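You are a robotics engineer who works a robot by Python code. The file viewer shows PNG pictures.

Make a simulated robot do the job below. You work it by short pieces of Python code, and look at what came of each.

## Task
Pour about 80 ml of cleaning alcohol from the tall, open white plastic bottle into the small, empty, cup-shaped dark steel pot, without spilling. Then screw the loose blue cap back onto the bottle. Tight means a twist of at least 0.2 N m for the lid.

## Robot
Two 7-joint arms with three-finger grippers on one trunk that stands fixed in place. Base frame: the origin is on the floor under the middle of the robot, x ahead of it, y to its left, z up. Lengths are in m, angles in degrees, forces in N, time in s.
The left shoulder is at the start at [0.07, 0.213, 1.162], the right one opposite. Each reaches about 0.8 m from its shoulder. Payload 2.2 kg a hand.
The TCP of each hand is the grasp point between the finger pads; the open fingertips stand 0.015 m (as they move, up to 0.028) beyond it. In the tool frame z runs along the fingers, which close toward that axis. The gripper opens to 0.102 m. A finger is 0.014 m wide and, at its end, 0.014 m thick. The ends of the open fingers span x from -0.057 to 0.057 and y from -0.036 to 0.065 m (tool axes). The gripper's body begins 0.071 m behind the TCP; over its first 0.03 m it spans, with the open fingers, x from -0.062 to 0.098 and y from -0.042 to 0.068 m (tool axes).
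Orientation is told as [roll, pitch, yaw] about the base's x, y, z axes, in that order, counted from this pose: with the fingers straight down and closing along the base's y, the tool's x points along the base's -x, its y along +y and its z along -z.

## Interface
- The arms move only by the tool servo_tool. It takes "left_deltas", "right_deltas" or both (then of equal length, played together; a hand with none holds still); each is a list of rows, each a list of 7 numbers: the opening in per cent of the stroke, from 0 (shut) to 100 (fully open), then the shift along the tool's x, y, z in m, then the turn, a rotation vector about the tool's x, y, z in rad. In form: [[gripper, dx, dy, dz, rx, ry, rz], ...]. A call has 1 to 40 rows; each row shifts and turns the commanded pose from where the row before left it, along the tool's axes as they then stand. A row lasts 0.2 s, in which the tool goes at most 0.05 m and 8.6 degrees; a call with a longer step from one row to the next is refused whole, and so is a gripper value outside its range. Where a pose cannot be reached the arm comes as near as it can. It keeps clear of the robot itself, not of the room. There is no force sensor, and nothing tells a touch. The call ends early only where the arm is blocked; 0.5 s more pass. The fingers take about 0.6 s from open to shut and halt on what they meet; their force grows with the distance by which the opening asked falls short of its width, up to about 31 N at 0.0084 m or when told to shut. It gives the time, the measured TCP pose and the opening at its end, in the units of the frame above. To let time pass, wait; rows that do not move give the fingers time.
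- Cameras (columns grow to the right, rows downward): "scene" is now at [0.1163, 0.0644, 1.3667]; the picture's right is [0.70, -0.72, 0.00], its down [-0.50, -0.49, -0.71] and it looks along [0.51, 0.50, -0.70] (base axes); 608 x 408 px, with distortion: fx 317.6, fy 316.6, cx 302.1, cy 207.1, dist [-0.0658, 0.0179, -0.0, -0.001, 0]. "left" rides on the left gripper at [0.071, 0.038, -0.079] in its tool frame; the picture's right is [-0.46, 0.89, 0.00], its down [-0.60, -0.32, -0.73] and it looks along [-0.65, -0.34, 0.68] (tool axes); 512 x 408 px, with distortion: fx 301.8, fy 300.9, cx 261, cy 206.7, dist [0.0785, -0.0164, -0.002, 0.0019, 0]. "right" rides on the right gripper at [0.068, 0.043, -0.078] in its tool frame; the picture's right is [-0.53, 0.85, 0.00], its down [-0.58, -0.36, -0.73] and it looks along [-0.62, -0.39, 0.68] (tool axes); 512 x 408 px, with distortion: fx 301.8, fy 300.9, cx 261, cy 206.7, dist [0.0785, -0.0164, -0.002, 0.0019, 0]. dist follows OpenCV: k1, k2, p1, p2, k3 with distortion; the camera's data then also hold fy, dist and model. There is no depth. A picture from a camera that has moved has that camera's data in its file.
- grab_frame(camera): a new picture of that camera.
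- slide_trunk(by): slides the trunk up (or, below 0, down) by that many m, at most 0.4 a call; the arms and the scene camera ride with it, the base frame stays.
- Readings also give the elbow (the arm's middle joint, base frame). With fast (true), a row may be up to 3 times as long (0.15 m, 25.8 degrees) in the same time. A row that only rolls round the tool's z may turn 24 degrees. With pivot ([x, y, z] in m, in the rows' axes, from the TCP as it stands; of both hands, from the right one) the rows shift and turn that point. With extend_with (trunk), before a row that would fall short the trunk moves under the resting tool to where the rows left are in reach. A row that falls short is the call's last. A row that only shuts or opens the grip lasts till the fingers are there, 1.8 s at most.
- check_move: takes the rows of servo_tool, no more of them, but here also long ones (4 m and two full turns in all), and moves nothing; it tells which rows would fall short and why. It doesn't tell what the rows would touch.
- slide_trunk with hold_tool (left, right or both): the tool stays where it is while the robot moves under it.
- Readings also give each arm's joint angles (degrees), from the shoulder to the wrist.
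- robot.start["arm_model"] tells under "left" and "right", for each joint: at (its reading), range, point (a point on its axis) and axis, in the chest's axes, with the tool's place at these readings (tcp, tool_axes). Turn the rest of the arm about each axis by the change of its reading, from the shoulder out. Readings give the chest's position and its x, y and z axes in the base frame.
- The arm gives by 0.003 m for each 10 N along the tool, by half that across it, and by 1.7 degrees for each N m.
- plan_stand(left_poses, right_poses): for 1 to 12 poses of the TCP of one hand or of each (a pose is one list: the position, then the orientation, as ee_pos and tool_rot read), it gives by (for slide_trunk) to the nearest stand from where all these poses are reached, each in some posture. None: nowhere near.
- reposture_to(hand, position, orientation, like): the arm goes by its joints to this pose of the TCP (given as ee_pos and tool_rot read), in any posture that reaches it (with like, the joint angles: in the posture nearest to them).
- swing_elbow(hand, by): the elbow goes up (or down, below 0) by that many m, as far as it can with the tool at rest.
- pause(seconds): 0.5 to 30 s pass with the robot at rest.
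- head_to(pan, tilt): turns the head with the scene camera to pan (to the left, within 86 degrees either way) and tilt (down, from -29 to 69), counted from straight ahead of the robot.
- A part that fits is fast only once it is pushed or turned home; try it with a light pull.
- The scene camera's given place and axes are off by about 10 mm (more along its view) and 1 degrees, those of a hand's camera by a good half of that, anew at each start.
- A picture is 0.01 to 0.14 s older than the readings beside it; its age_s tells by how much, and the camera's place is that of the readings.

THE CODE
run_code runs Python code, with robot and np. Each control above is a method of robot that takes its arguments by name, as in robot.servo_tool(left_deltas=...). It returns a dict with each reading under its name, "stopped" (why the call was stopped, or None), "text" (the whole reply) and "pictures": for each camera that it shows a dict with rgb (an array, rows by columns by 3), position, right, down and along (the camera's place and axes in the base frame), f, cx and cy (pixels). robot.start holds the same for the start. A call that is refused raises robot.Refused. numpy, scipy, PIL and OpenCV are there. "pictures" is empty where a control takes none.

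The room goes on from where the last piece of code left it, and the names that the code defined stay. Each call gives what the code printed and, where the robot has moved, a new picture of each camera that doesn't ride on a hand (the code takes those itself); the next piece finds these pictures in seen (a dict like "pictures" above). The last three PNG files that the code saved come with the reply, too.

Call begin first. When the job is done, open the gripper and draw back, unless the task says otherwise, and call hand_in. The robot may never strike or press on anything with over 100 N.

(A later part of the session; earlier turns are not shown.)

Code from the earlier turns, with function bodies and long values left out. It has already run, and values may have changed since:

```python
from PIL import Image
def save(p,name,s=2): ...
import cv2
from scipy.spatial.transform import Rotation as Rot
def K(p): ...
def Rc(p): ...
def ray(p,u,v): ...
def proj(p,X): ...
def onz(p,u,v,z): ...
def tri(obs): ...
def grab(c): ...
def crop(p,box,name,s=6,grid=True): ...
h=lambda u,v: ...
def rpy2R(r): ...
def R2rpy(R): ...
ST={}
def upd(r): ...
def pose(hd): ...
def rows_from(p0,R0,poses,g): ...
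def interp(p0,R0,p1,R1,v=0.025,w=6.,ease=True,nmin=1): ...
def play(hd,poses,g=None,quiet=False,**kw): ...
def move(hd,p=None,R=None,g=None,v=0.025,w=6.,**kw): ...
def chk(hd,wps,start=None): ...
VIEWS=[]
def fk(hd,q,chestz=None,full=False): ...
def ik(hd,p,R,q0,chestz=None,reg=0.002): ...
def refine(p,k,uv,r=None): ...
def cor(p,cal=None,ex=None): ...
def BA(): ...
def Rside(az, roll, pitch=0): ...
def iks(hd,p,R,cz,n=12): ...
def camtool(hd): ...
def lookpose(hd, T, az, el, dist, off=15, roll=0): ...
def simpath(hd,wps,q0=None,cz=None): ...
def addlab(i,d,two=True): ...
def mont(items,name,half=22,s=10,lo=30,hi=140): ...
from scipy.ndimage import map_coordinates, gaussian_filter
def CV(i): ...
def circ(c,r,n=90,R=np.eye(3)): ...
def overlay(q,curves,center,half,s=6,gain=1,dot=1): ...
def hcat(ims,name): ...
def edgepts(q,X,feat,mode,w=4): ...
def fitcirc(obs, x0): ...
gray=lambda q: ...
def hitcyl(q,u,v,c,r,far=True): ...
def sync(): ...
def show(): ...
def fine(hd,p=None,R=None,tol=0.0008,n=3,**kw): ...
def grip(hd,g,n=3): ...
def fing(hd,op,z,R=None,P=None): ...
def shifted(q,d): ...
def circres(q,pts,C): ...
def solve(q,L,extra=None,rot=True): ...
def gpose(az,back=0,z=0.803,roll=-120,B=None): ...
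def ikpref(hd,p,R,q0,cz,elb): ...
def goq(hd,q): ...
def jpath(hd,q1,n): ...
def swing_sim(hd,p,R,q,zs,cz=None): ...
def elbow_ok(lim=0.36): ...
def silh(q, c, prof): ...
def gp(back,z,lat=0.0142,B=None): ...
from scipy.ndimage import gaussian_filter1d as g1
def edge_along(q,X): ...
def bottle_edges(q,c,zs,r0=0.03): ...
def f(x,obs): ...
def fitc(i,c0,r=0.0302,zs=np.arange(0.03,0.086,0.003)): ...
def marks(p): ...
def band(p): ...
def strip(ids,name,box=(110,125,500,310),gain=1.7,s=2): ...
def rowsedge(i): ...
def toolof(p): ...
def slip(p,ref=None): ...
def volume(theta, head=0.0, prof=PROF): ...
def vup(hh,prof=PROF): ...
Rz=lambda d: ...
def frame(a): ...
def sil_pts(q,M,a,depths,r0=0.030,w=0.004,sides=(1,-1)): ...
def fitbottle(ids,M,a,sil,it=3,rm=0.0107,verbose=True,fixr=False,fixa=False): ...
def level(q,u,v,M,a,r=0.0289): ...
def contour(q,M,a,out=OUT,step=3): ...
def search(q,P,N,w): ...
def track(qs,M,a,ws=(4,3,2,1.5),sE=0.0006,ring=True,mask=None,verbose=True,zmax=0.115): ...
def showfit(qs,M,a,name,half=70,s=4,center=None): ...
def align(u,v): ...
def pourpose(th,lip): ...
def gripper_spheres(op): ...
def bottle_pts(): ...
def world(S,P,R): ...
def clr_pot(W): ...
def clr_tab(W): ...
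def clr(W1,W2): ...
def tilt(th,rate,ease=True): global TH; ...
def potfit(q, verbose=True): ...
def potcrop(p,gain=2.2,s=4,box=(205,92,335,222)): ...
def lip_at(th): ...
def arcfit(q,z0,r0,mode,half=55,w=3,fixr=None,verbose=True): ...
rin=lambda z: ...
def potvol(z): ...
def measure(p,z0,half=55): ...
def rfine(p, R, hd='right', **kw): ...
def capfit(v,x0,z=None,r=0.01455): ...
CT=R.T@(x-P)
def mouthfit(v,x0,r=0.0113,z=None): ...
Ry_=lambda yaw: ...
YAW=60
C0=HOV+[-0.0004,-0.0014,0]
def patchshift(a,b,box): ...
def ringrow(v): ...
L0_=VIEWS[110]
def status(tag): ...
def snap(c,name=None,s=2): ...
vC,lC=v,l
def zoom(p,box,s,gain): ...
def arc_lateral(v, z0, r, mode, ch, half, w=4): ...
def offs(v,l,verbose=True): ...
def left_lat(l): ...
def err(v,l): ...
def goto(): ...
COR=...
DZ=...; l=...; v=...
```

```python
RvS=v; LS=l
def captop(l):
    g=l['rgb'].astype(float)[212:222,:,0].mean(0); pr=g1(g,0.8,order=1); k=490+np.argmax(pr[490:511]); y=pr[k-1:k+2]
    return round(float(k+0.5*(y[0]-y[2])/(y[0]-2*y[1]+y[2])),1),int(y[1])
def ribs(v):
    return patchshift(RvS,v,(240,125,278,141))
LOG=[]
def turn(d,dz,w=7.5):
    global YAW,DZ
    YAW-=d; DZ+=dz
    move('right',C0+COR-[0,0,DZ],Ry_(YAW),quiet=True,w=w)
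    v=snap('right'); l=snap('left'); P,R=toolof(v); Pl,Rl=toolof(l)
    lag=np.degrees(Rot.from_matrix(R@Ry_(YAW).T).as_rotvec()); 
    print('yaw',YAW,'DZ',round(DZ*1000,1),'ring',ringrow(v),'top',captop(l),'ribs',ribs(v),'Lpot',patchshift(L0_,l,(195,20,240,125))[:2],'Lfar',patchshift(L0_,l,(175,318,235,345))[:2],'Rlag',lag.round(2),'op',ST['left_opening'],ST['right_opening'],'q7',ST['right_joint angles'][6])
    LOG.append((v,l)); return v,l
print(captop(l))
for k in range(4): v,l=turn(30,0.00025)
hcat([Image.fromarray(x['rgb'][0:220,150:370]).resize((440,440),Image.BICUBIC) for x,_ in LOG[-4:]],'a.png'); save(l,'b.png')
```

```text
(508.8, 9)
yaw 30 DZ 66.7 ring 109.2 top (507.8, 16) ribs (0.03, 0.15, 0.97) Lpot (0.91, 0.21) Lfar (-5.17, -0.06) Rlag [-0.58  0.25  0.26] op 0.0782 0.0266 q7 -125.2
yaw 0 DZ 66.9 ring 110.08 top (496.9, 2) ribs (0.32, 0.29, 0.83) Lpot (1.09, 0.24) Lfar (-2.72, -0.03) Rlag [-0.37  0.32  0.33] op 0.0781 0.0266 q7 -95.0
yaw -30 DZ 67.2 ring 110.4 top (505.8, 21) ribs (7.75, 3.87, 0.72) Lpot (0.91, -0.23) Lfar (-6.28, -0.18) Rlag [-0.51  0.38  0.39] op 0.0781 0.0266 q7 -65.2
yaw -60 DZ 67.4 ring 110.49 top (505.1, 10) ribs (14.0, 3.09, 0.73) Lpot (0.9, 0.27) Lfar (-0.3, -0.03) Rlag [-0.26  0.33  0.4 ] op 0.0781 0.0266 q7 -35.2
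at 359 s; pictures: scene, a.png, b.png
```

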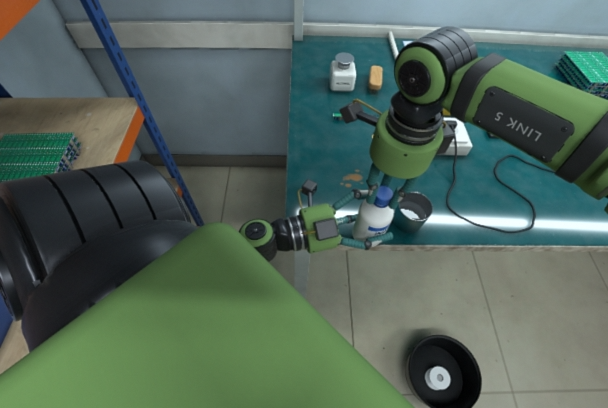

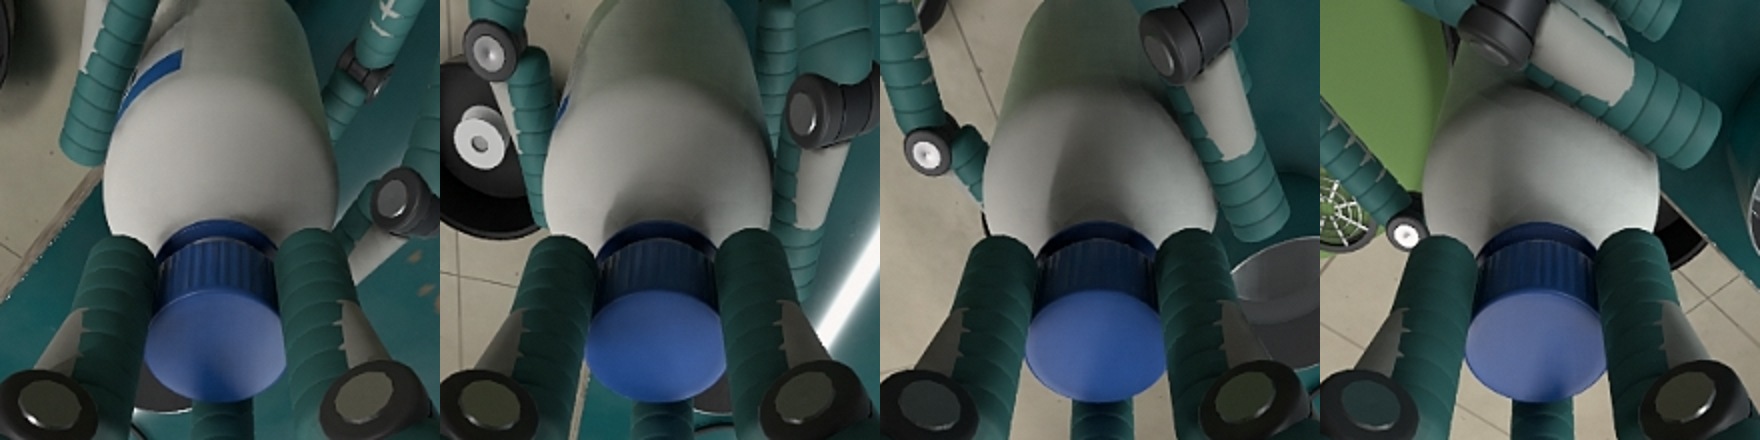

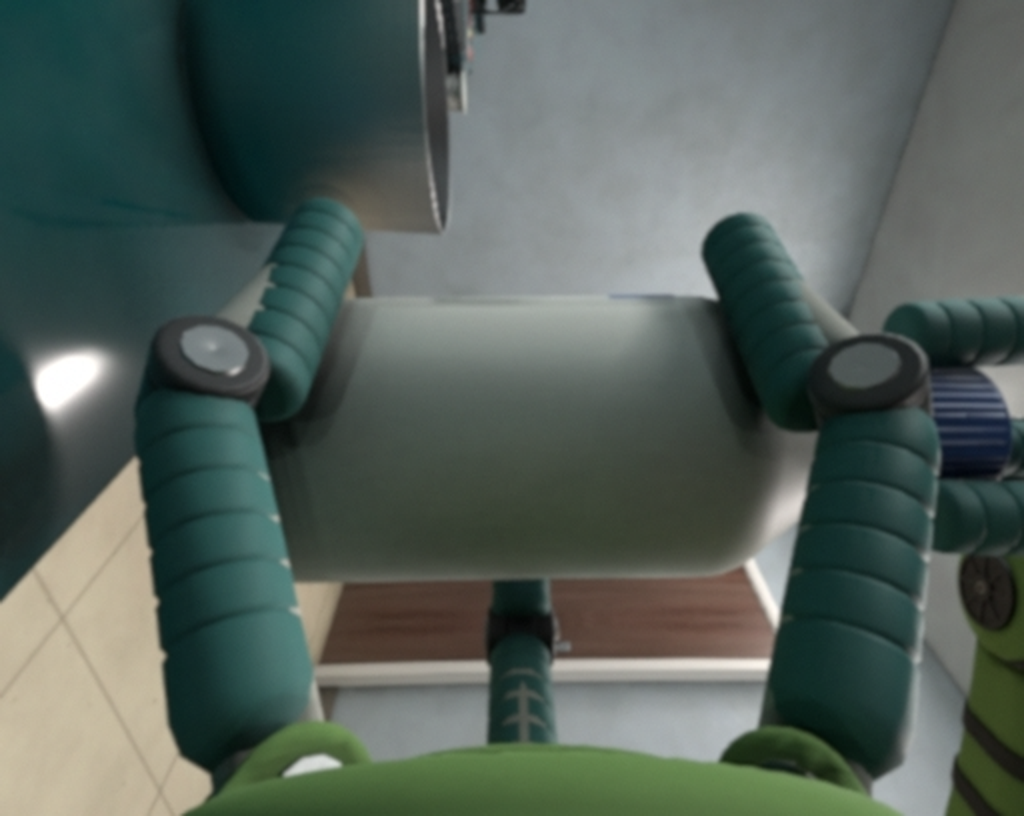

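```python
def lyaw(l): return patchshift(L0_,l,(175,318,235,345))[1]
for k in range(9):
    v,l=turn(20,0.00018)
    P,R=toolof(v); lag=np.degrees(Rot.from_matrix(R@Ry_(YAW).T).as_rotvec())[2]
    if abs(lyaw(l))>1.0 or lag>0.85: print('twist seen'); break
hcat([Image.fromarray(x['rgb'][0:220,150:370]).resize((440,440),Image.BICUBIC) for x,_ in LOG[-4:]],'a.png'); save(l,'b.png')
```

```text
yaw -80 DZ 67.6 ring 110.76 top (504.1, 38) ribs (14.0, 3.32, 0.77) Lpot (0.78, 0.02) Lfar (-5.91, -0.14) Rlag [-0.19  0.47  0.36] op 0.0781 0.0266 q7 -15.2
yaw -100 DZ 67.8 ring 111.16 top (490.5, 6) ribs (14.0, 2.81, 0.79) Lpot (0.65, 0.29) Lfar (-0.48, -0.03) Rlag [-0.27  0.48  0.33] op 0.0781 0.0266 q7 4.7
yaw -120 DZ 67.9 ring 111.38 top (494.0, 2) ribs (14.0, 2.86, 0.78) Lpot (1.2, 0.03) Lfar (-4.56, -0.04) Rlag [-0.16  0.49  0.13] op 0.0781 0.0266 q7 24.9
yaw -140 DZ 68.1 ring 111.78 top (502.1, 38) ribs (8.39, 2.7, 0.78) Lpot (0.75, 0.01) Lfar (-5.86, -0.13) Rlag [0.03 0.4  0.3 ] op 0.0781 0.0266 q7 44.7
yaw -160 DZ 68.3 ring 112.11 top (501.5, 4) ribs (7.99, 2.55, 0.8) Lpot (1.05, -0.2) Lfar (7.54, -0.7) Rlag [0.14 0.58 0.23] op 0.0781 0.0266 q7 64.5
yaw -180 DZ 68.5 ring 112.32 top (501.2, 10) ribs (7.38, 2.78, 0.8) Lpot (1.28, 0.23) Lfar (-6.22, -0.12) Rlag [0.06 0.53 0.46] op 0.0781 0.0266 q7 84.1
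yaw -200 DZ 68.7 ring 112.66 top (500.3, 44) ribs (7.02, 2.91, 0.82) Lpot (1.0, -2.17) Lfar (-4.33, -3.04) Rlag [0.04 0.45 0.64] op 0.0781 0.0266 q7 103.5
twist seen
at 369 s; pictures: scene, a.png, b.png
```

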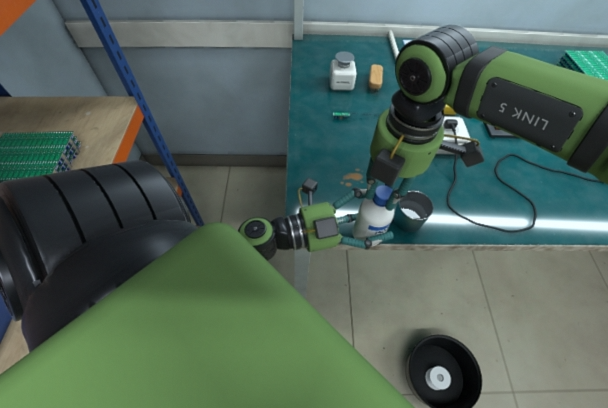

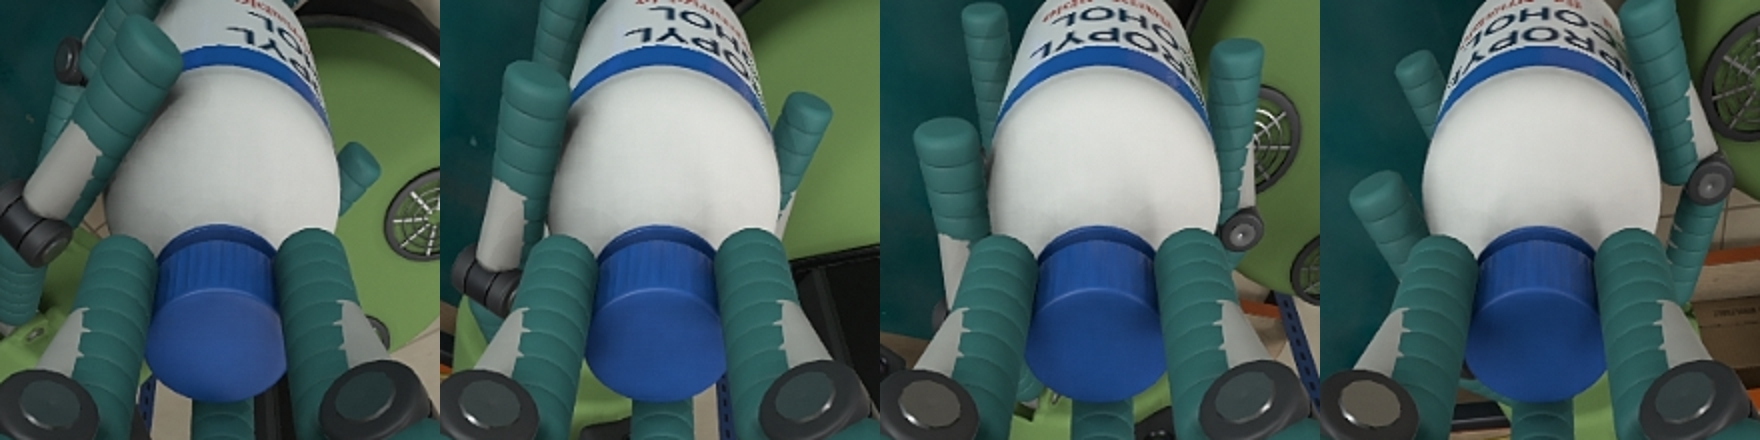

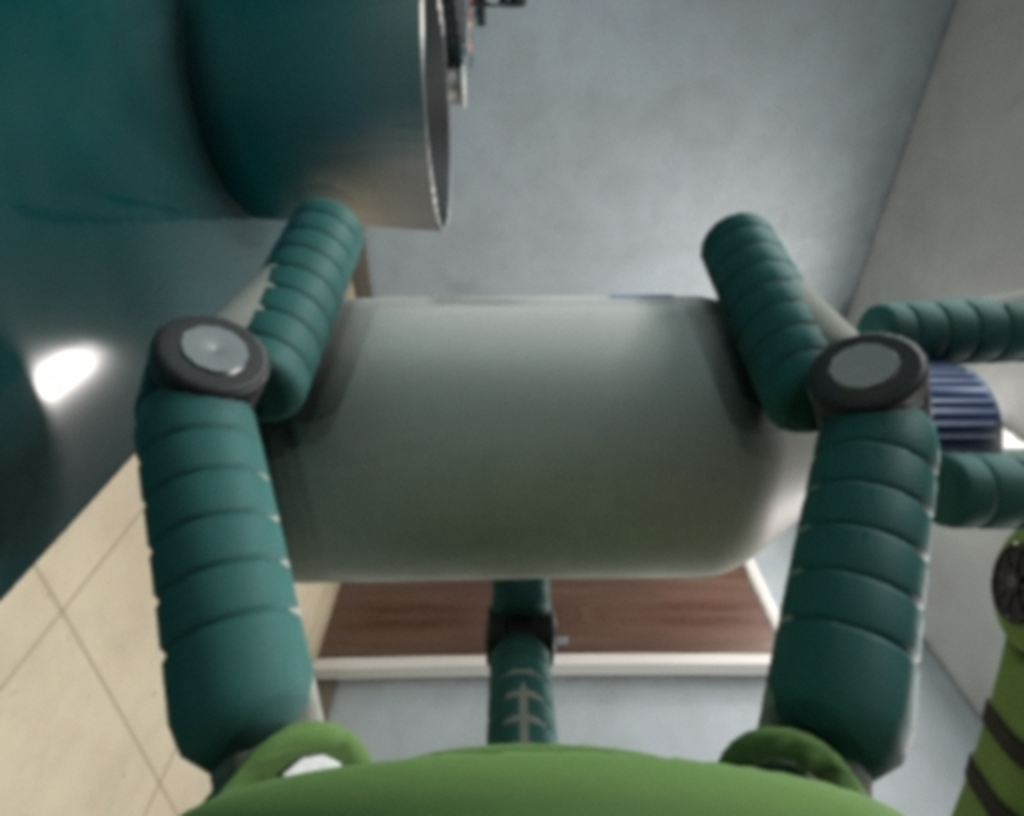

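```python
def ribphase(v):
    q=cor(v); P,R=toolof(v); c=R.T@(q['position']-P); a0=np.arctan2(c[1],c[0]); ang=np.radians(np.arange(-35,35,0.25)); g=v['rgb'].astype(float).mean(2); pr=0
    for z in np.linspace(0.020,0.028,9):
        X=P+np.c_[CT[0]+0.0148*np.cos(a0+ang),CT[1]+0.0148*np.sin(a0+ang),np.full(len(ang),z)]@R.T; uv=proj(q,X); pr=pr+map_coordinates(g,[uv[:,1],uv[:,0]],order=1)
    pr=pr-g1(pr,30); return pr/9
profs=[ribphase(v)]; lab=[l]
for k in range(3):
    v,l=turn(4,0.00003,w=2); profs.append(ribphase(v)); lab.append(l)
    if lyaw(l)<-6: break
im=np.vstack([np.tile(np.clip(128+p/np.abs(p).max()*127,0,255),(40,1)) for p in profs]).astype(np.uint8)
Image.fromarray(cv2.resize(im,None,fx=4,fy=1.5)).save('a.png')
hcat([zoom(x,(205,0,315,160),4,1.2) for x,_ in LOG[-len(profs):]],'b.png')
Image.fromarray(np.vstack([np.array(zoom(x,(180,138,360,160),7,1.3)) for x in lab])).save('c.png')
```

```text
yaw -204 DZ 68.7 ring 112.75 top (500.4, 42) ribs (7.14, 2.96, 0.81) Lpot (0.91, -2.18) Lfar (-6.27, -3.17) Rlag [0.06 0.34 0.84] op 0.0781 0.0266 q7 107.3
yaw -208 DZ 68.7 ring 112.77 top (500.4, 32) ribs (7.18, 2.92, 0.81) Lpot (0.86, -2.44) Lfar (6.68, -3.9) Rlag [-0.21  0.48  0.87] op 0.0781 0.0266 q7 110.9
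yaw -212 DZ 68.8 ring 112.86 top (499.9, 22) ribs (7.29, 2.9, 0.79) Lpot (0.85, -2.99) Lfar (3.1, -3.96) Rlag [0.09 0.29 0.95] op 0.0781 0.0266 q7 115.0
at 372 s; pictures: scene, a.png, b.png, c.png
```

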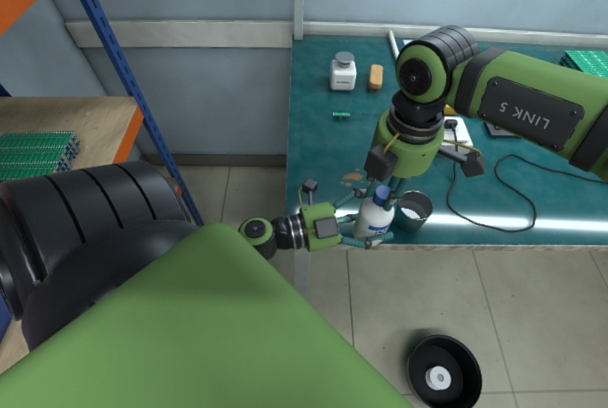

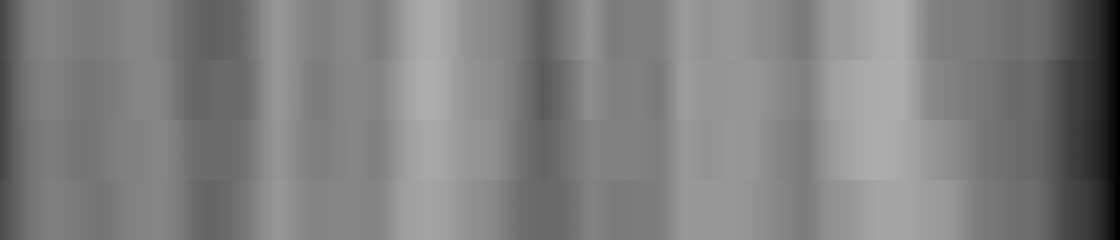

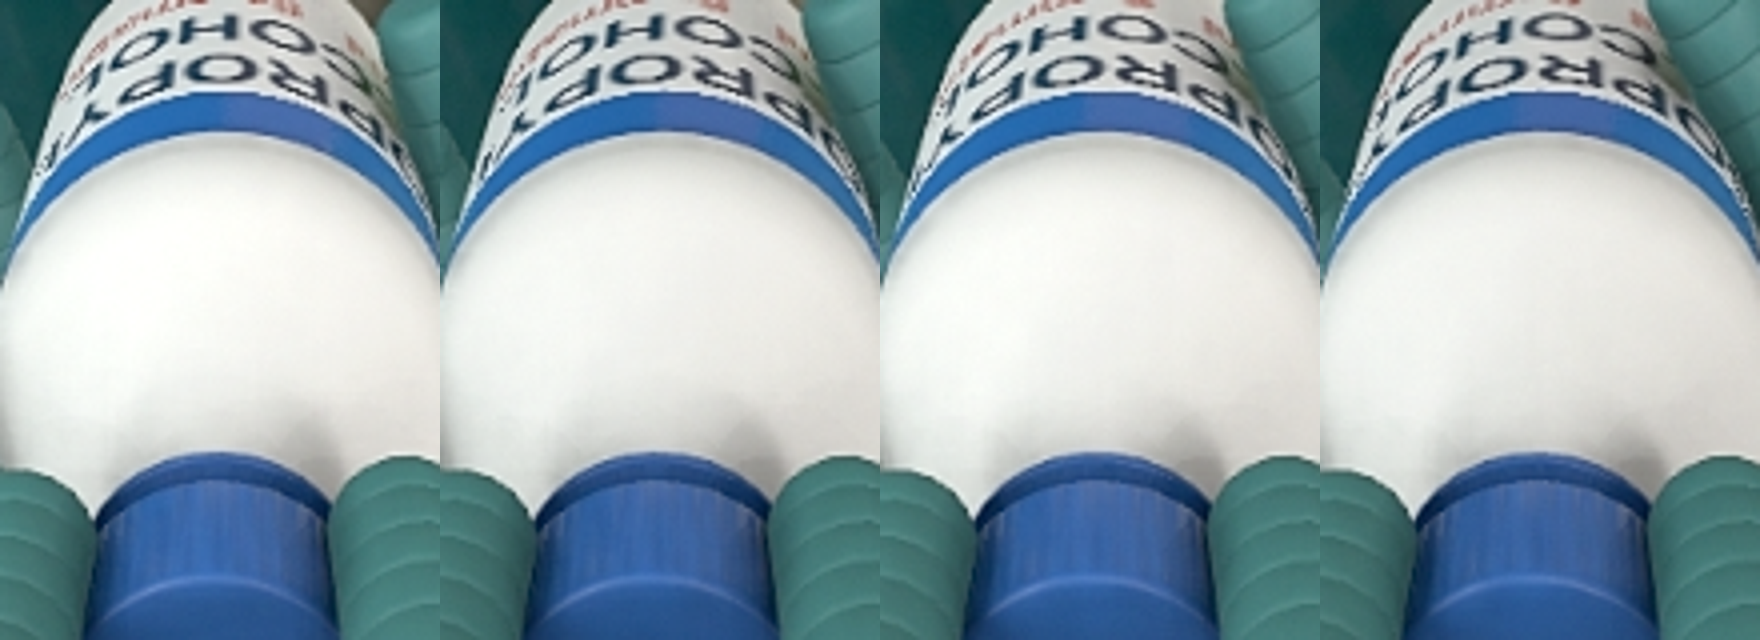

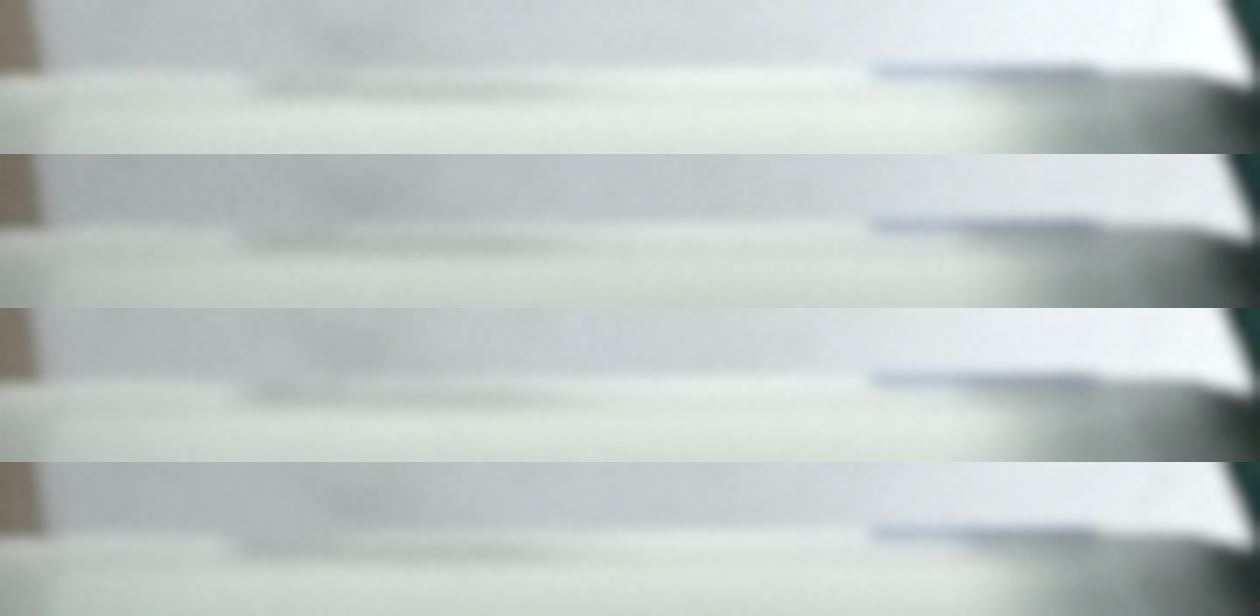

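```python
profs=[ribphase(v)]
for k in range(2):
    v,l=turn(4,0.00003,w=2); profs.append(ribphase(v))
    if lyaw(l)<-5.5: break
upd(robot.pause(seconds=1)); l=snap('left'); v=snap('right'); P,R=toolof(v)
print('left twist px',lyaw(l),'deg',np.degrees(Rot.from_matrix(toolof(l)[1]@toolof(L0_)[1].T).as_rotvec()).round(2),'right lag',np.degrees(Rot.from_matrix(R@Ry_(YAW).T).as_rotvec()).round(2))
im=np.vstack([np.tile(np.clip(128+p/np.abs(p).max()*127,0,255),(40,1)) for p in profs]).astype(np.uint8)
Image.fromarray(cv2.resize(im,None,fx=4,fy=1.5)).save('a.png')
hcat([zoom(x,(205,0,315,160),4,1.2) for x,_ in LOG[-len(profs):]],'b.png')
```

```text
yaw -216 DZ 68.8 ring 112.79 top (500.4, 4) ribs (7.13, 3.14, 0.78) Lpot (0.38, -2.19) Lfar (-8.43, -2.25) Rlag [0.13 0.28 0.83] op 0.077 0.0266 q7 119.1
yaw -220 DZ 68.8 ring 112.81 top (499.5, 3) ribs (7.15, 3.17, 0.76) Lpot (-0.18, -0.49) Lfar (-6.92, -0.21) Rlag [-0.07  0.11  0.6 ] op 0.0763 0.0266 q7 123.3
left twist px 0.03 deg [ 0.25  0.01 -0.01] right lag [-0.17  0.14  0.42]
at 376 s; pictures: scene, a.png, b.png
```

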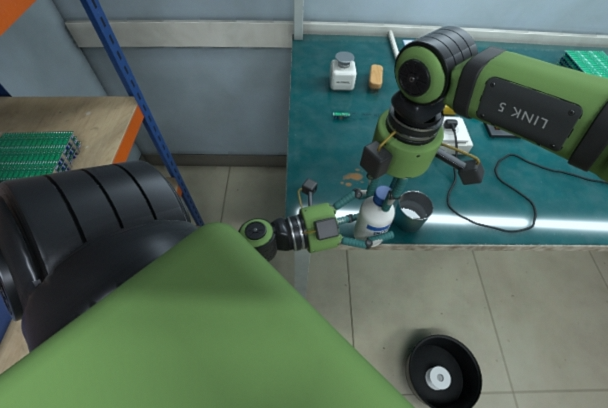

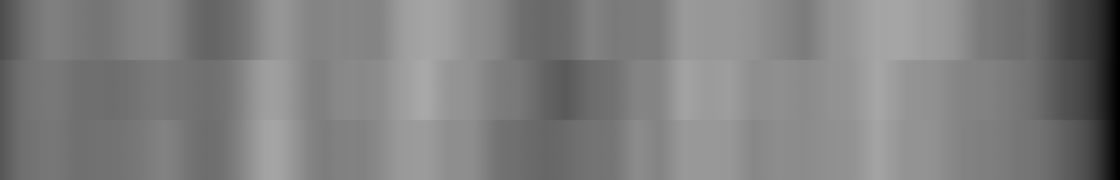

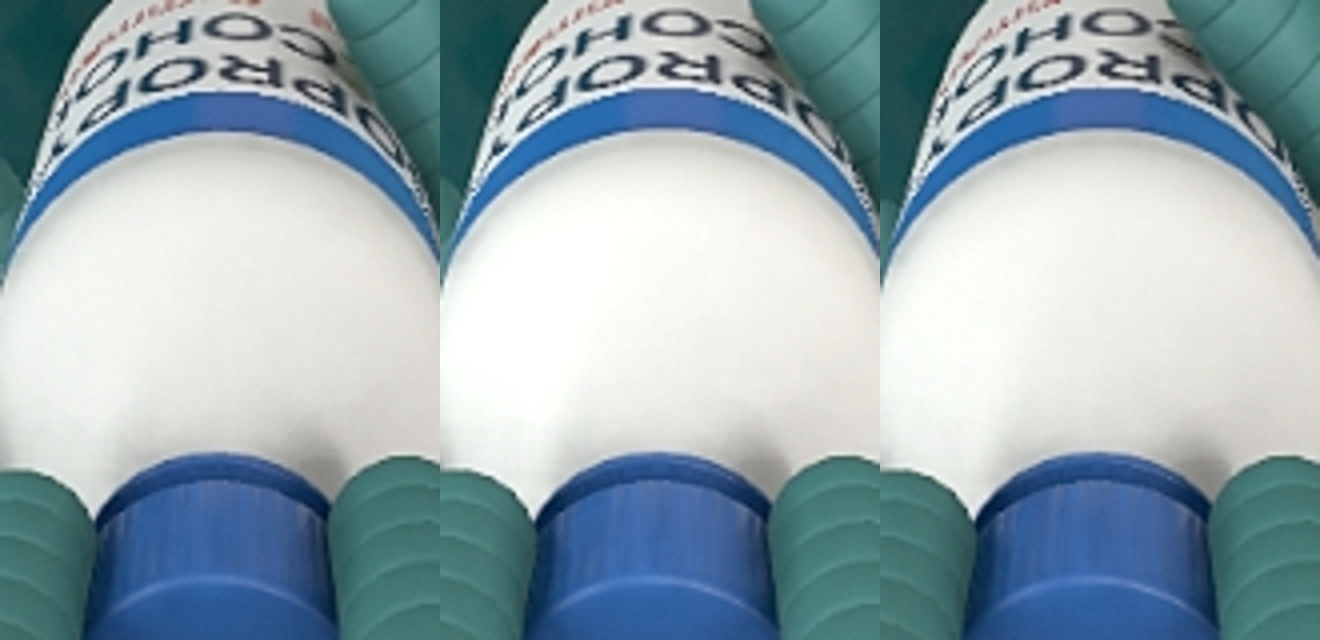

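```python
save(l,'a.png'); n=len(VIEWS)-2; print(rowsedge(n),rowsedge(110),captop(l))
for d in(0.0012,0.0012,-0.0024):
    DZ+=d; move('right',C0+COR-[0,0,DZ],Ry_(YAW),quiet=True); l2=snap('left')
    print('DZ',round(DZ*1000,1),'Lpot',patchshift(L0_,l2,(195,20,240,125))[:2],'bottle in hand',patchshift(l,l2,(330,225,400,295))[:2],rowsedge(len(VIEWS)-1),ST['left_opening'])
```

```text
[146.7, 143.2, 287.4, 285.9] [152.1, 146.8, 290.3, 289.4] (499.9, 3)
DZ 70.0 Lpot (0.73, -0.34) bottle in hand (-0.04, 0.01) [146.7, 143.2, 287.4, 285.9] 0.0763
DZ 71.2 Lpot (0.88, -0.61) bottle in hand (-0.09, 0.09) [146.7, 143.3, 287.4, 285.9] 0.0763
DZ 68.8 Lpot (0.06, -0.34) bottle in hand (-0.15, 0.2) [146.7, 143.3, 287.4, 285.9] 0.0763
at 377 s; pictures: scene, a.png
```

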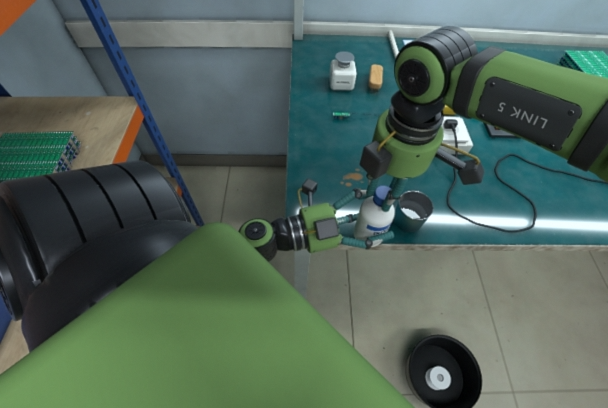

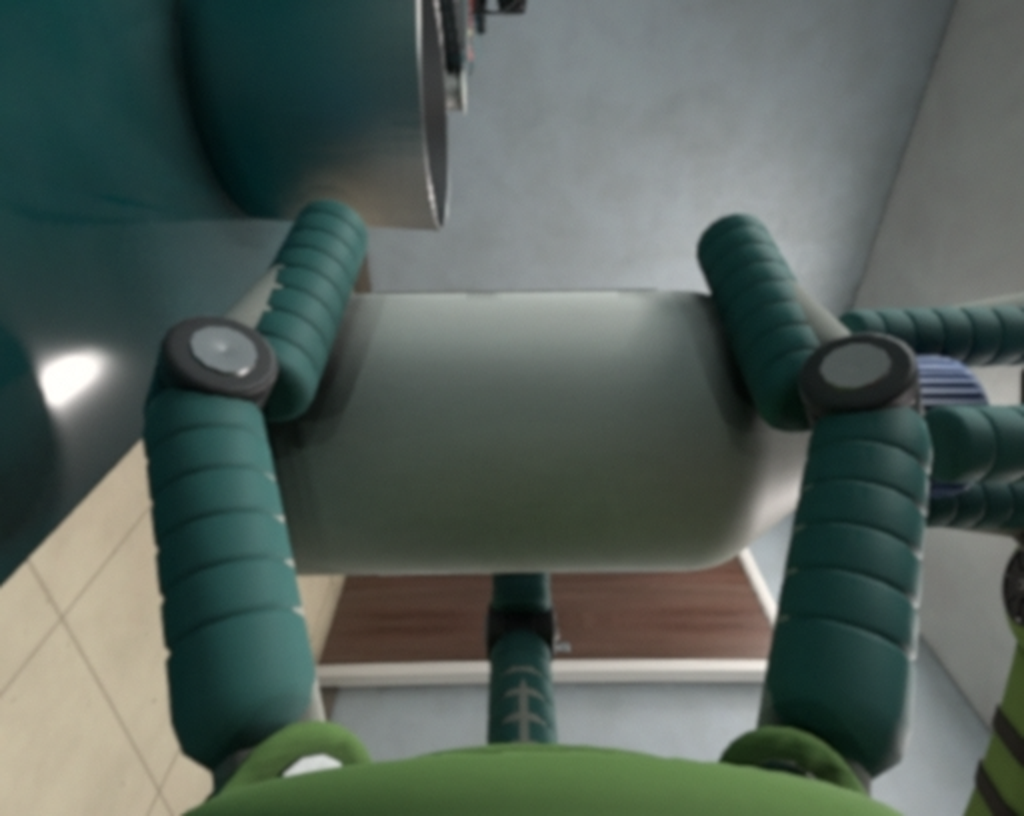

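```python
grip('left',69.5,3); upd(robot.pause(seconds=1.5)); v,l=turn(0.01,0,w=2); YAW=round(YAW)
vref=v; n0=len(LOG)-1
for k in range(5):
    v,l=turn(2,0,w=1); s=patchshift(vref,v,(228,4,285,28)); print('   label shift',s)
    if lyaw(l)<-6 or ST['left_opening']<0.0748: break
hcat([zoom(x,(205,0,315,160),3,1.2) for x,_ in LOG[n0:]],'b.png')
```

```text
left grip 69.5 opening 0.0758 pos [0.4114, 0.1779, 0.8368] [91.1, -28.2, -120.5]
yaw -220.01 DZ 68.8 ring 112.79 top (499.6, 3) ribs (7.17, 3.28, 0.76) Lpot (0.07, 0.35) Lfar (-4.78, 0.93) Rlag [-0.11  0.09  0.38] op 0.0758 0.0266 q7 123.6
yaw -222 DZ 68.8 ring 112.89 top (501.0, 2) ribs (10.69, 3.79, 0.8) Lpot (-1.37, -0.45) Lfar (7.67, -0.83) Rlag [-0.34  0.18  0.4 ] op 0.0758 0.0266 q7 125.2
   label shift (-1.41, -1.02, 0.85)
yaw -224 DZ 68.8 ring 112.97 top (502.1, 1) ribs (10.28, 3.6, 0.82) Lpot (-1.04, -1.98) Lfar (-0.78, -1.02) Rlag [0.18 0.12 0.73] op 0.0758 0.0266 q7 127.2
   label shift (-2.3, -1.43, 0.68)
yaw -226 DZ 68.8 ring 113.1 top (502.1, 1) ribs (9.3, 3.85, 0.8) Lpot (-0.32, -1.02) Lfar (-6.79, -1.09) Rlag [0.2  0.   0.66] op 0.0758 0.0266 q7 129.3
   label shift (-3.61, -0.52, 0.5)
yaw -228 DZ 68.8 ring 113.09 top (494.9, 1) ribs (7.71, 3.76, 0.78) Lpot (0.58, -0.87) Lfar (-8.25, -0.19) Rlag [-0.03  0.2   0.59] op 0.0758 0.0266 q7 131.1
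   label shift (0.71, -0.97, 0.49)
yaw -230 DZ 68.8 ring 113.07 top (494.7, 1) ribs (10.53, 3.92, 0.81) Lpot (-0.25, -1.47) Lfar (2.9, -1.0) Rlag [-0.09  0.01  0.3 ] op 0.0758 0.0266 q7 133.5
   label shift (-0.42, -0.93, 0.52)
at 385 s; pictures: scene, b.png
```

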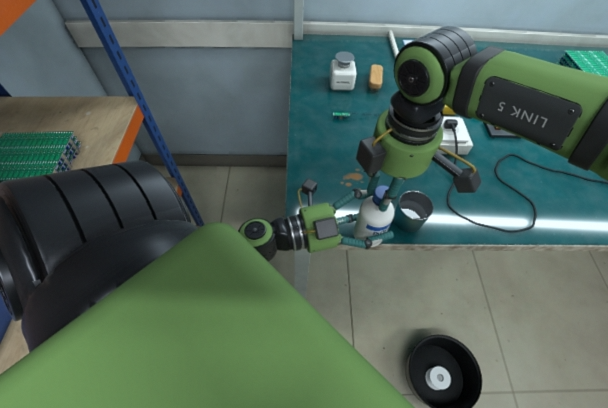

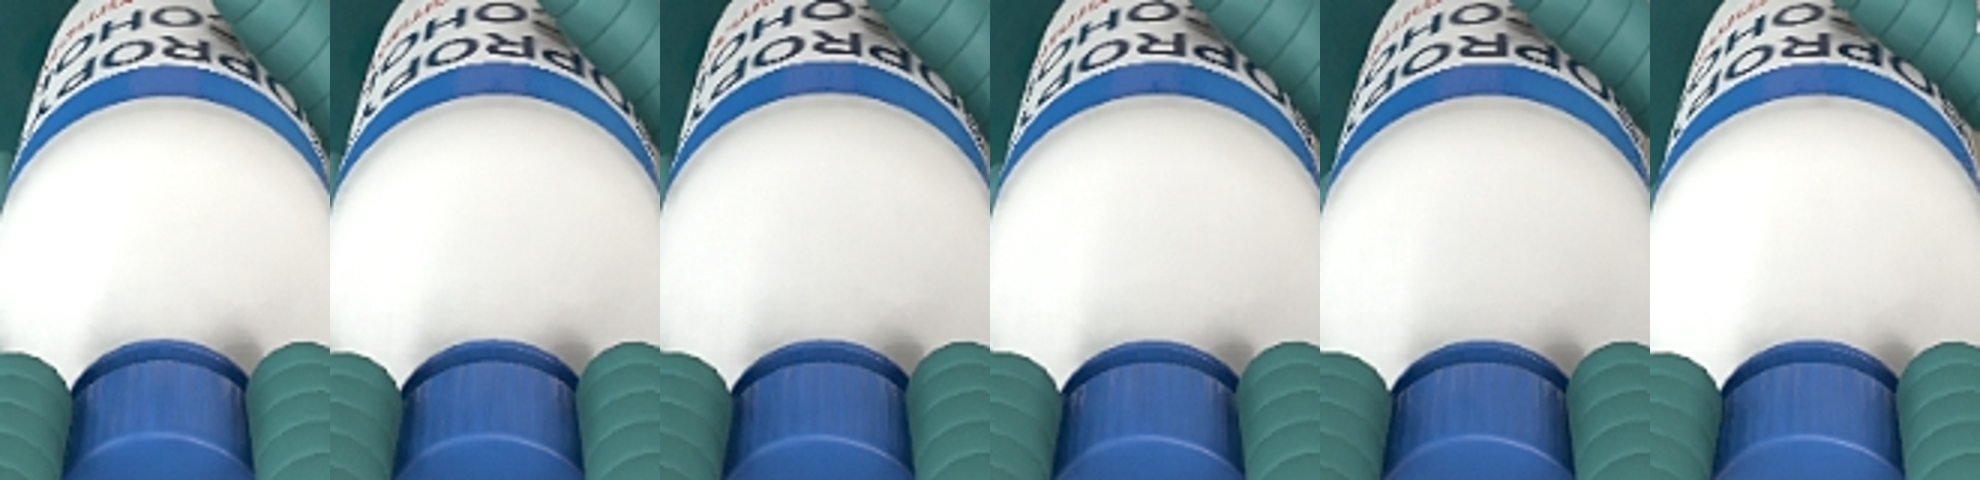

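```python
va=snap('right')
for d in(-0.002,0.002):
    DZ+=d; move('right',C0+COR-[0,0,DZ],Ry_(YAW),quiet=True); l2=snap('left'); v2=snap('right')
    print('DZ',round(DZ*1000,1),'Lpot',patchshift(L0_,l2,(195,20,240,125))[:2],'ring',ringrow(v2),'cap in fingers',patchshift(va,v2,(235,135,285,195))[:2],rowsedge(len(VIEWS)-2),ST['left_opening'])
```

```text
DZ 66.8 Lpot (-1.33, -0.49) ring 113.03 cap in fingers (-0.03, -0.07) [146.5, 142.7, 287.0, 285.6] 0.0758
DZ 68.8 Lpot (-1.35, -0.4) ring 113.03 cap in fingers (-0.04, -0.08) [146.5, 142.7, 287.0, 285.6] 0.0758
at 386 s; pictures: scene
```

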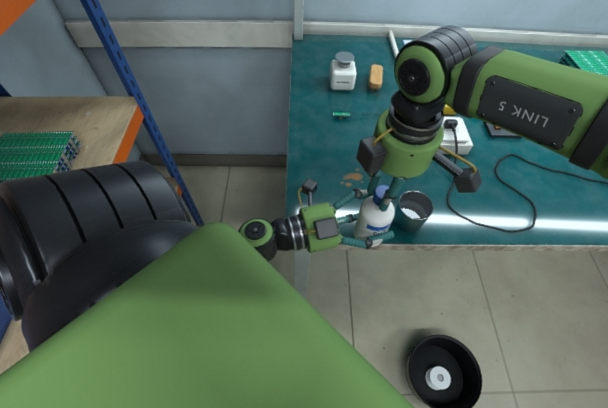

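```python
def settle(t=0.6): upd(robot.pause(seconds=t))
settle()
grip('left',80,2); grip('left',90,2); settle(); l=snap('left'); print(rowsedge(len(VIEWS)-1),'Lpot',patchshift(L0_,l,(195,20,240,125))[:2],lyaw(l))
YAW=-212; move('right',C0+COR-[0,0,DZ],Ry_(YAW),quiet=True,w=3); settle(); l=snap('left','a.png'); print(rowsedge(len(VIEWS)-1),captop(l)); v=snap('right','b.png'); print(ringrow(v),patchshift(va,v,(235,135,285,195)))
print('reference: upright centred before grip',rowsedge(53),'gripped',rowsedge(56))
```

```text
left grip 80 opening 0.0798 pos [0.4105, 0.1798, 0.8356] [91.2, -28.6, -120.7]
left grip 90 opening 0.09 pos [0.411, 0.1781, 0.8361] [91.2, -28.6, -120.7]
[146.7, 145.2, 288.9, 286.3] Lpot (0.16, -1.05) -0.01
[145.4, 145.1, 288.3, 286.8] (497.9, 10)
113.01 (-0.0, -0.27, 0.75)
reference: upright centred before grip [149.7, 150.7, 290.4, 291.6] gripped [150.2, 146.9, 289.9, 288.3]
at 391 s; pictures: scene, a.png, b.png
```

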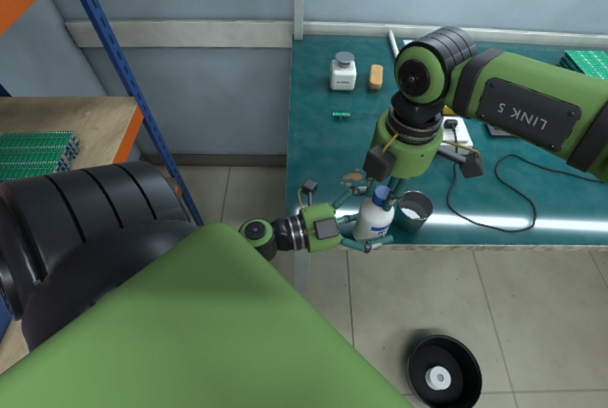

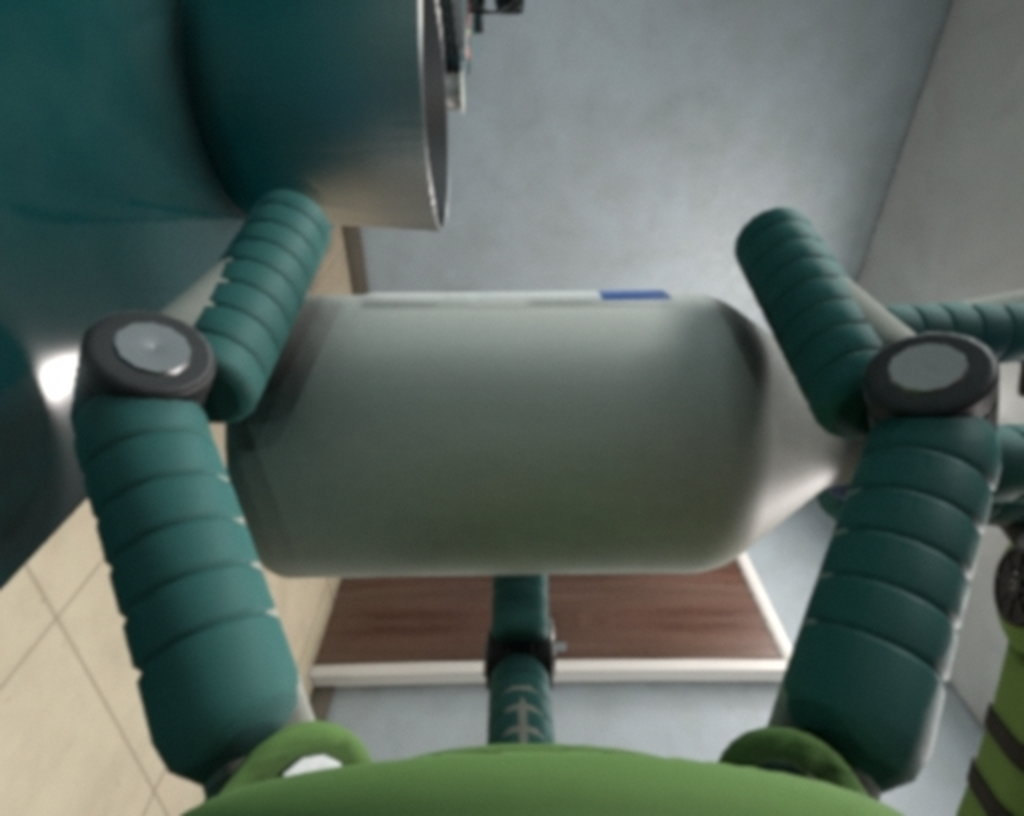

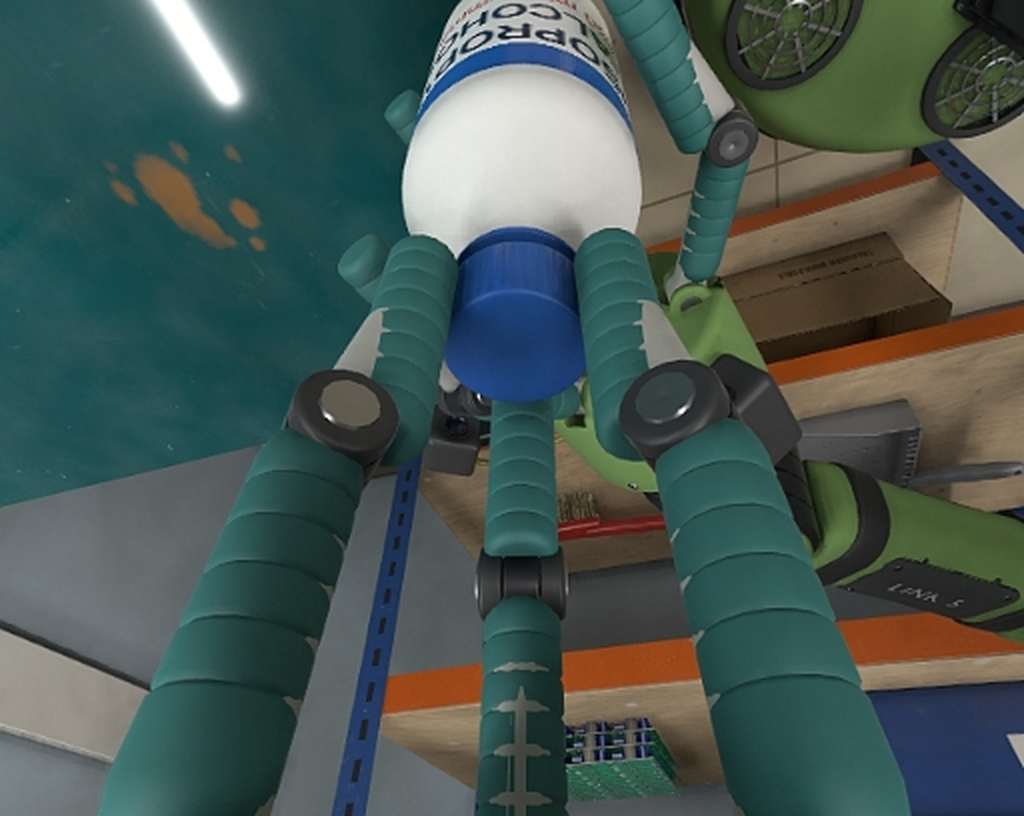

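```python
DZ=0.0673; move('right',C0+COR-[0,0,DZ],Ry_(YAW),quiet=True); settle()
grip('left',83,2); grip('left',71.5,3); settle(1.5)
LB=snap('left'); VB=snap('right'); print(rowsedge(len(VIEWS)-2),'Lpot',patchshift(L0_,LB,(195,20,240,125))[:2],lyaw(LB),ST['left_opening'])
def labelang(v,ref):
    # turn of the label about the bottle's axis as seen from the right hand, degrees
    def unw(v):
        q=cor(VB); P,R=toolof(VB); c=R.T@(q['position']-P); a0=np.arctan2(c[1],c[0]); ang=np.radians(np.arange(-40,40,0.25)); g=gray(v); rows=[]
        for z in np.linspace(0.093,0.108,16):
            X=P+np.c_[0.03*np.cos(a0+ang),0.03*np.sin(a0+ang),np.full(len(ang),z)]@R.T; uv=proj(q,X); rows.append(map_coordinates(g,[uv[:,1],uv[:,0]],order=1,mode='nearest'))
        return np.array(rows,np.float32)
    A,B=unw(ref),unw(v); r=cv2.matchTemplate(B,A[2:-2,80:240],cv2.TM_CCOEFF_NORMED); _,mx,_,(x,y)=cv2.minMaxLoc(r); return (x-80)*0.25,round(mx,2)
print('now vs peak picture',labelang(VB,LOG[13][0]),'260 vs 272',labelang(LOG[10][0],LOG[13][0]))
def rtwist(v):
    return np.degrees(Rot.from_matrix(toolof(v)[1]@Ry_(YAW).T).as_rotvec())[2]
print('base',round(rtwist(VB),2),ST['right_joint angles'][6])
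for k in range(6):
    YAW-=1.5; move('right',C0+COR-[0,0,DZ],Ry_(YAW),quiet=True,w=0.8); settle(0.5); l=snap('left'); v=snap('right')
    tw=lyaw(l)-lyaw(LB)
    print(YAW,'left px',round(tw,2),'Nm',round(-tw/366*57.3/1.7,2),'| right lag',round(rtwist(v),2),'q7',ST['right_joint angles'][6],'label',labelang(v,VB),'op',ST['left_opening'],'Lpot',patchshift(LB,l,(195,20,240,125))[:2])
    if tw<-5.5 or ST['left_opening']<0.0765: break
```

```text
left grip 83 opening 0.083 pos [0.4111, 0.1781, 0.836] [91.2, -28.6, -120.7]
left grip 71.5 opening 0.0778 pos [0.411, 0.1783, 0.8362] [91.3, -28.5, -120.7]
[145.2, 144.8, 287.4, 285.9] Lpot (-0.55, -0.98) -0.01 0.0778
now vs peak picture (-10.25, 0.9) 260 vs 272 (12.0, 0.92)
base 0.22 115.8
-213.5 left px -4.03 Nm 0.37 | right lag 0.69 q7 116.8 label (-0.25, 0.97) op 0.0778 Lpot (-0.41, -2.36)
-215.0 left px -5.22 Nm 0.48 | right lag 0.78 q7 118.3 label (-1.5, 0.96) op 0.0778 Lpot (-0.02, -3.59)
-216.5 left px -5.7 Nm 0.52 | right lag 0.59 q7 119.9 label (-3.25, 0.91) op 0.0778 Lpot (0.33, -4.36)
at 400 s; pictures: scene
```

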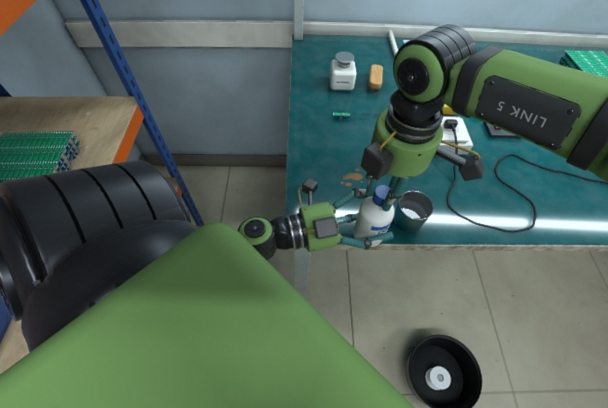

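```python
n=len(VIEWS); recent=[(VIEWS[n-5],VIEWS[n-6]),(VIEWS[n-3],VIEWS[n-4]),(VIEWS[n-1],VIEWS[n-2])]
seq=LOG[9:]+[(VB,LB)]+recent
yaws=[-180,-200,-204,-208,-212,-216,-220,-220,-222,-224,-226,-228,-230,-212,-213.5,-215,-216.5]
print(len(seq),len(yaws))
def ribimg(v):
    q=cor(VB); P,R=toolof(VB); c=R.T@(q['position']-P); a0=np.arctan2(c[1],c[0]); ang=np.radians(np.arange(-48,48,0.25)); g=v['rgb'].astype(float).mean(2); pr=0
    for z in np.linspace(0.020,0.029,19):
        X=P+np.c_[CT[0]+0.0148*np.cos(a0+ang),CT[1]+0.0148*np.sin(a0+ang),np.full(len(ang),z)]@R.T; uv=proj(q,X); pr=pr+map_coordinates(g,[uv[:,1],uv[:,0]],order=1)
    pr=pr/19; pr=pr-g1(pr,16); return pr/np.sqrt(g1(pr**2,30)+.1),ang
rows=[]
for (v,l),y in zip(seq,yaws):
    pr,ang=ribimg(v); rows.append(np.tile(np.clip(128+pr*60,0,255),(14,1)))
    ph=[(round(np.degrees(np.angle((pr*np.exp(-1j*N*ang)).sum()))/N,1),round(abs((pr*np.exp(-1j*N*ang)).mean()),2)) for N in(36,40)]
    print(y,'label',labelang(v,LOG[13][0]),'rib phase',[tuple(map(float,x)) for x in ph],'ring',ringrow(v))
Image.fromarray(cv2.resize(np.vstack(rows).astype(np.uint8),None,fx=3,fy=3,interpolation=cv2.INTER_NEAREST)).save('a.png')
hcat([zoom(l,(466,165,506,265),3,1.8).resize((100,300)) for v,l in seq],'b.png')
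```

```text
17 17
-180 label (-6.25, 0.46) rib phase [(-0.8, 0.17), (-3.7, 0.2)] ring 112.32
-200 label (12.0, 0.92) rib phase [(-0.5, 0.21), (-2.2, 0.28)] ring 112.66
-204 label (8.0, 0.95) rib phase [(-0.6, 0.2), (-2.3, 0.24)] ring 112.75
-208 label (4.0, 0.97) rib phase [(-0.7, 0.18), (-2.4, 0.24)] ring 112.77
-212 label (0.0, 1.0) rib phase [(-0.9, 0.2), (-2.4, 0.21)] ring 112.86
-216 label (-0.5, 0.96) rib phase [(-0.0, 0.18), (-2.6, 0.13)] ring 112.79
-220 label (-0.5, 0.91) rib phase [(-0.4, 0.2), (-2.5, 0.14)] ring 112.81
-220 label (-0.5, 0.91) rib phase [(-0.3, 0.2), (-2.4, 0.13)] ring 112.79
-222 label (-2.5, 0.58) rib phase [(0.8, 0.25), (-0.6, 0.05)] ring 112.89
-224 label (-3.75, 0.19) rib phase [(1.7, 0.25), (2.2, 0.08)] ring 112.97
-226 label (-5.5, 0.56) rib phase [(3.5, 0.07), (4.5, 0.16)] ring 113.1
-228 label (-8.0, 0.81) rib phase [(-1.4, 0.11), (-2.7, 0.21)] ring 113.09
-230 label (-10.5, 0.75) rib phase [(0.2, 0.19), (-1.2, 0.17)] ring 113.07
-212 label (-10.25, 0.9) rib phase [(1.6, 0.19), (-0.5, 0.19)] ring 113.02
-213.5 label (-10.75, 0.92) rib phase [(1.7, 0.18), (-0.4, 0.13)] ring 113.01
-215 label (-11.75, 0.94) rib phase [(2.0, 0.14), (1.4, 0.16)] ring 113.07
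-216.5 label (-13.5, 0.94) rib phase [(2.7, 0.03), (3.5, 0.22)] ring 113.06
at 400 s; pictures: a.png, b.png
```

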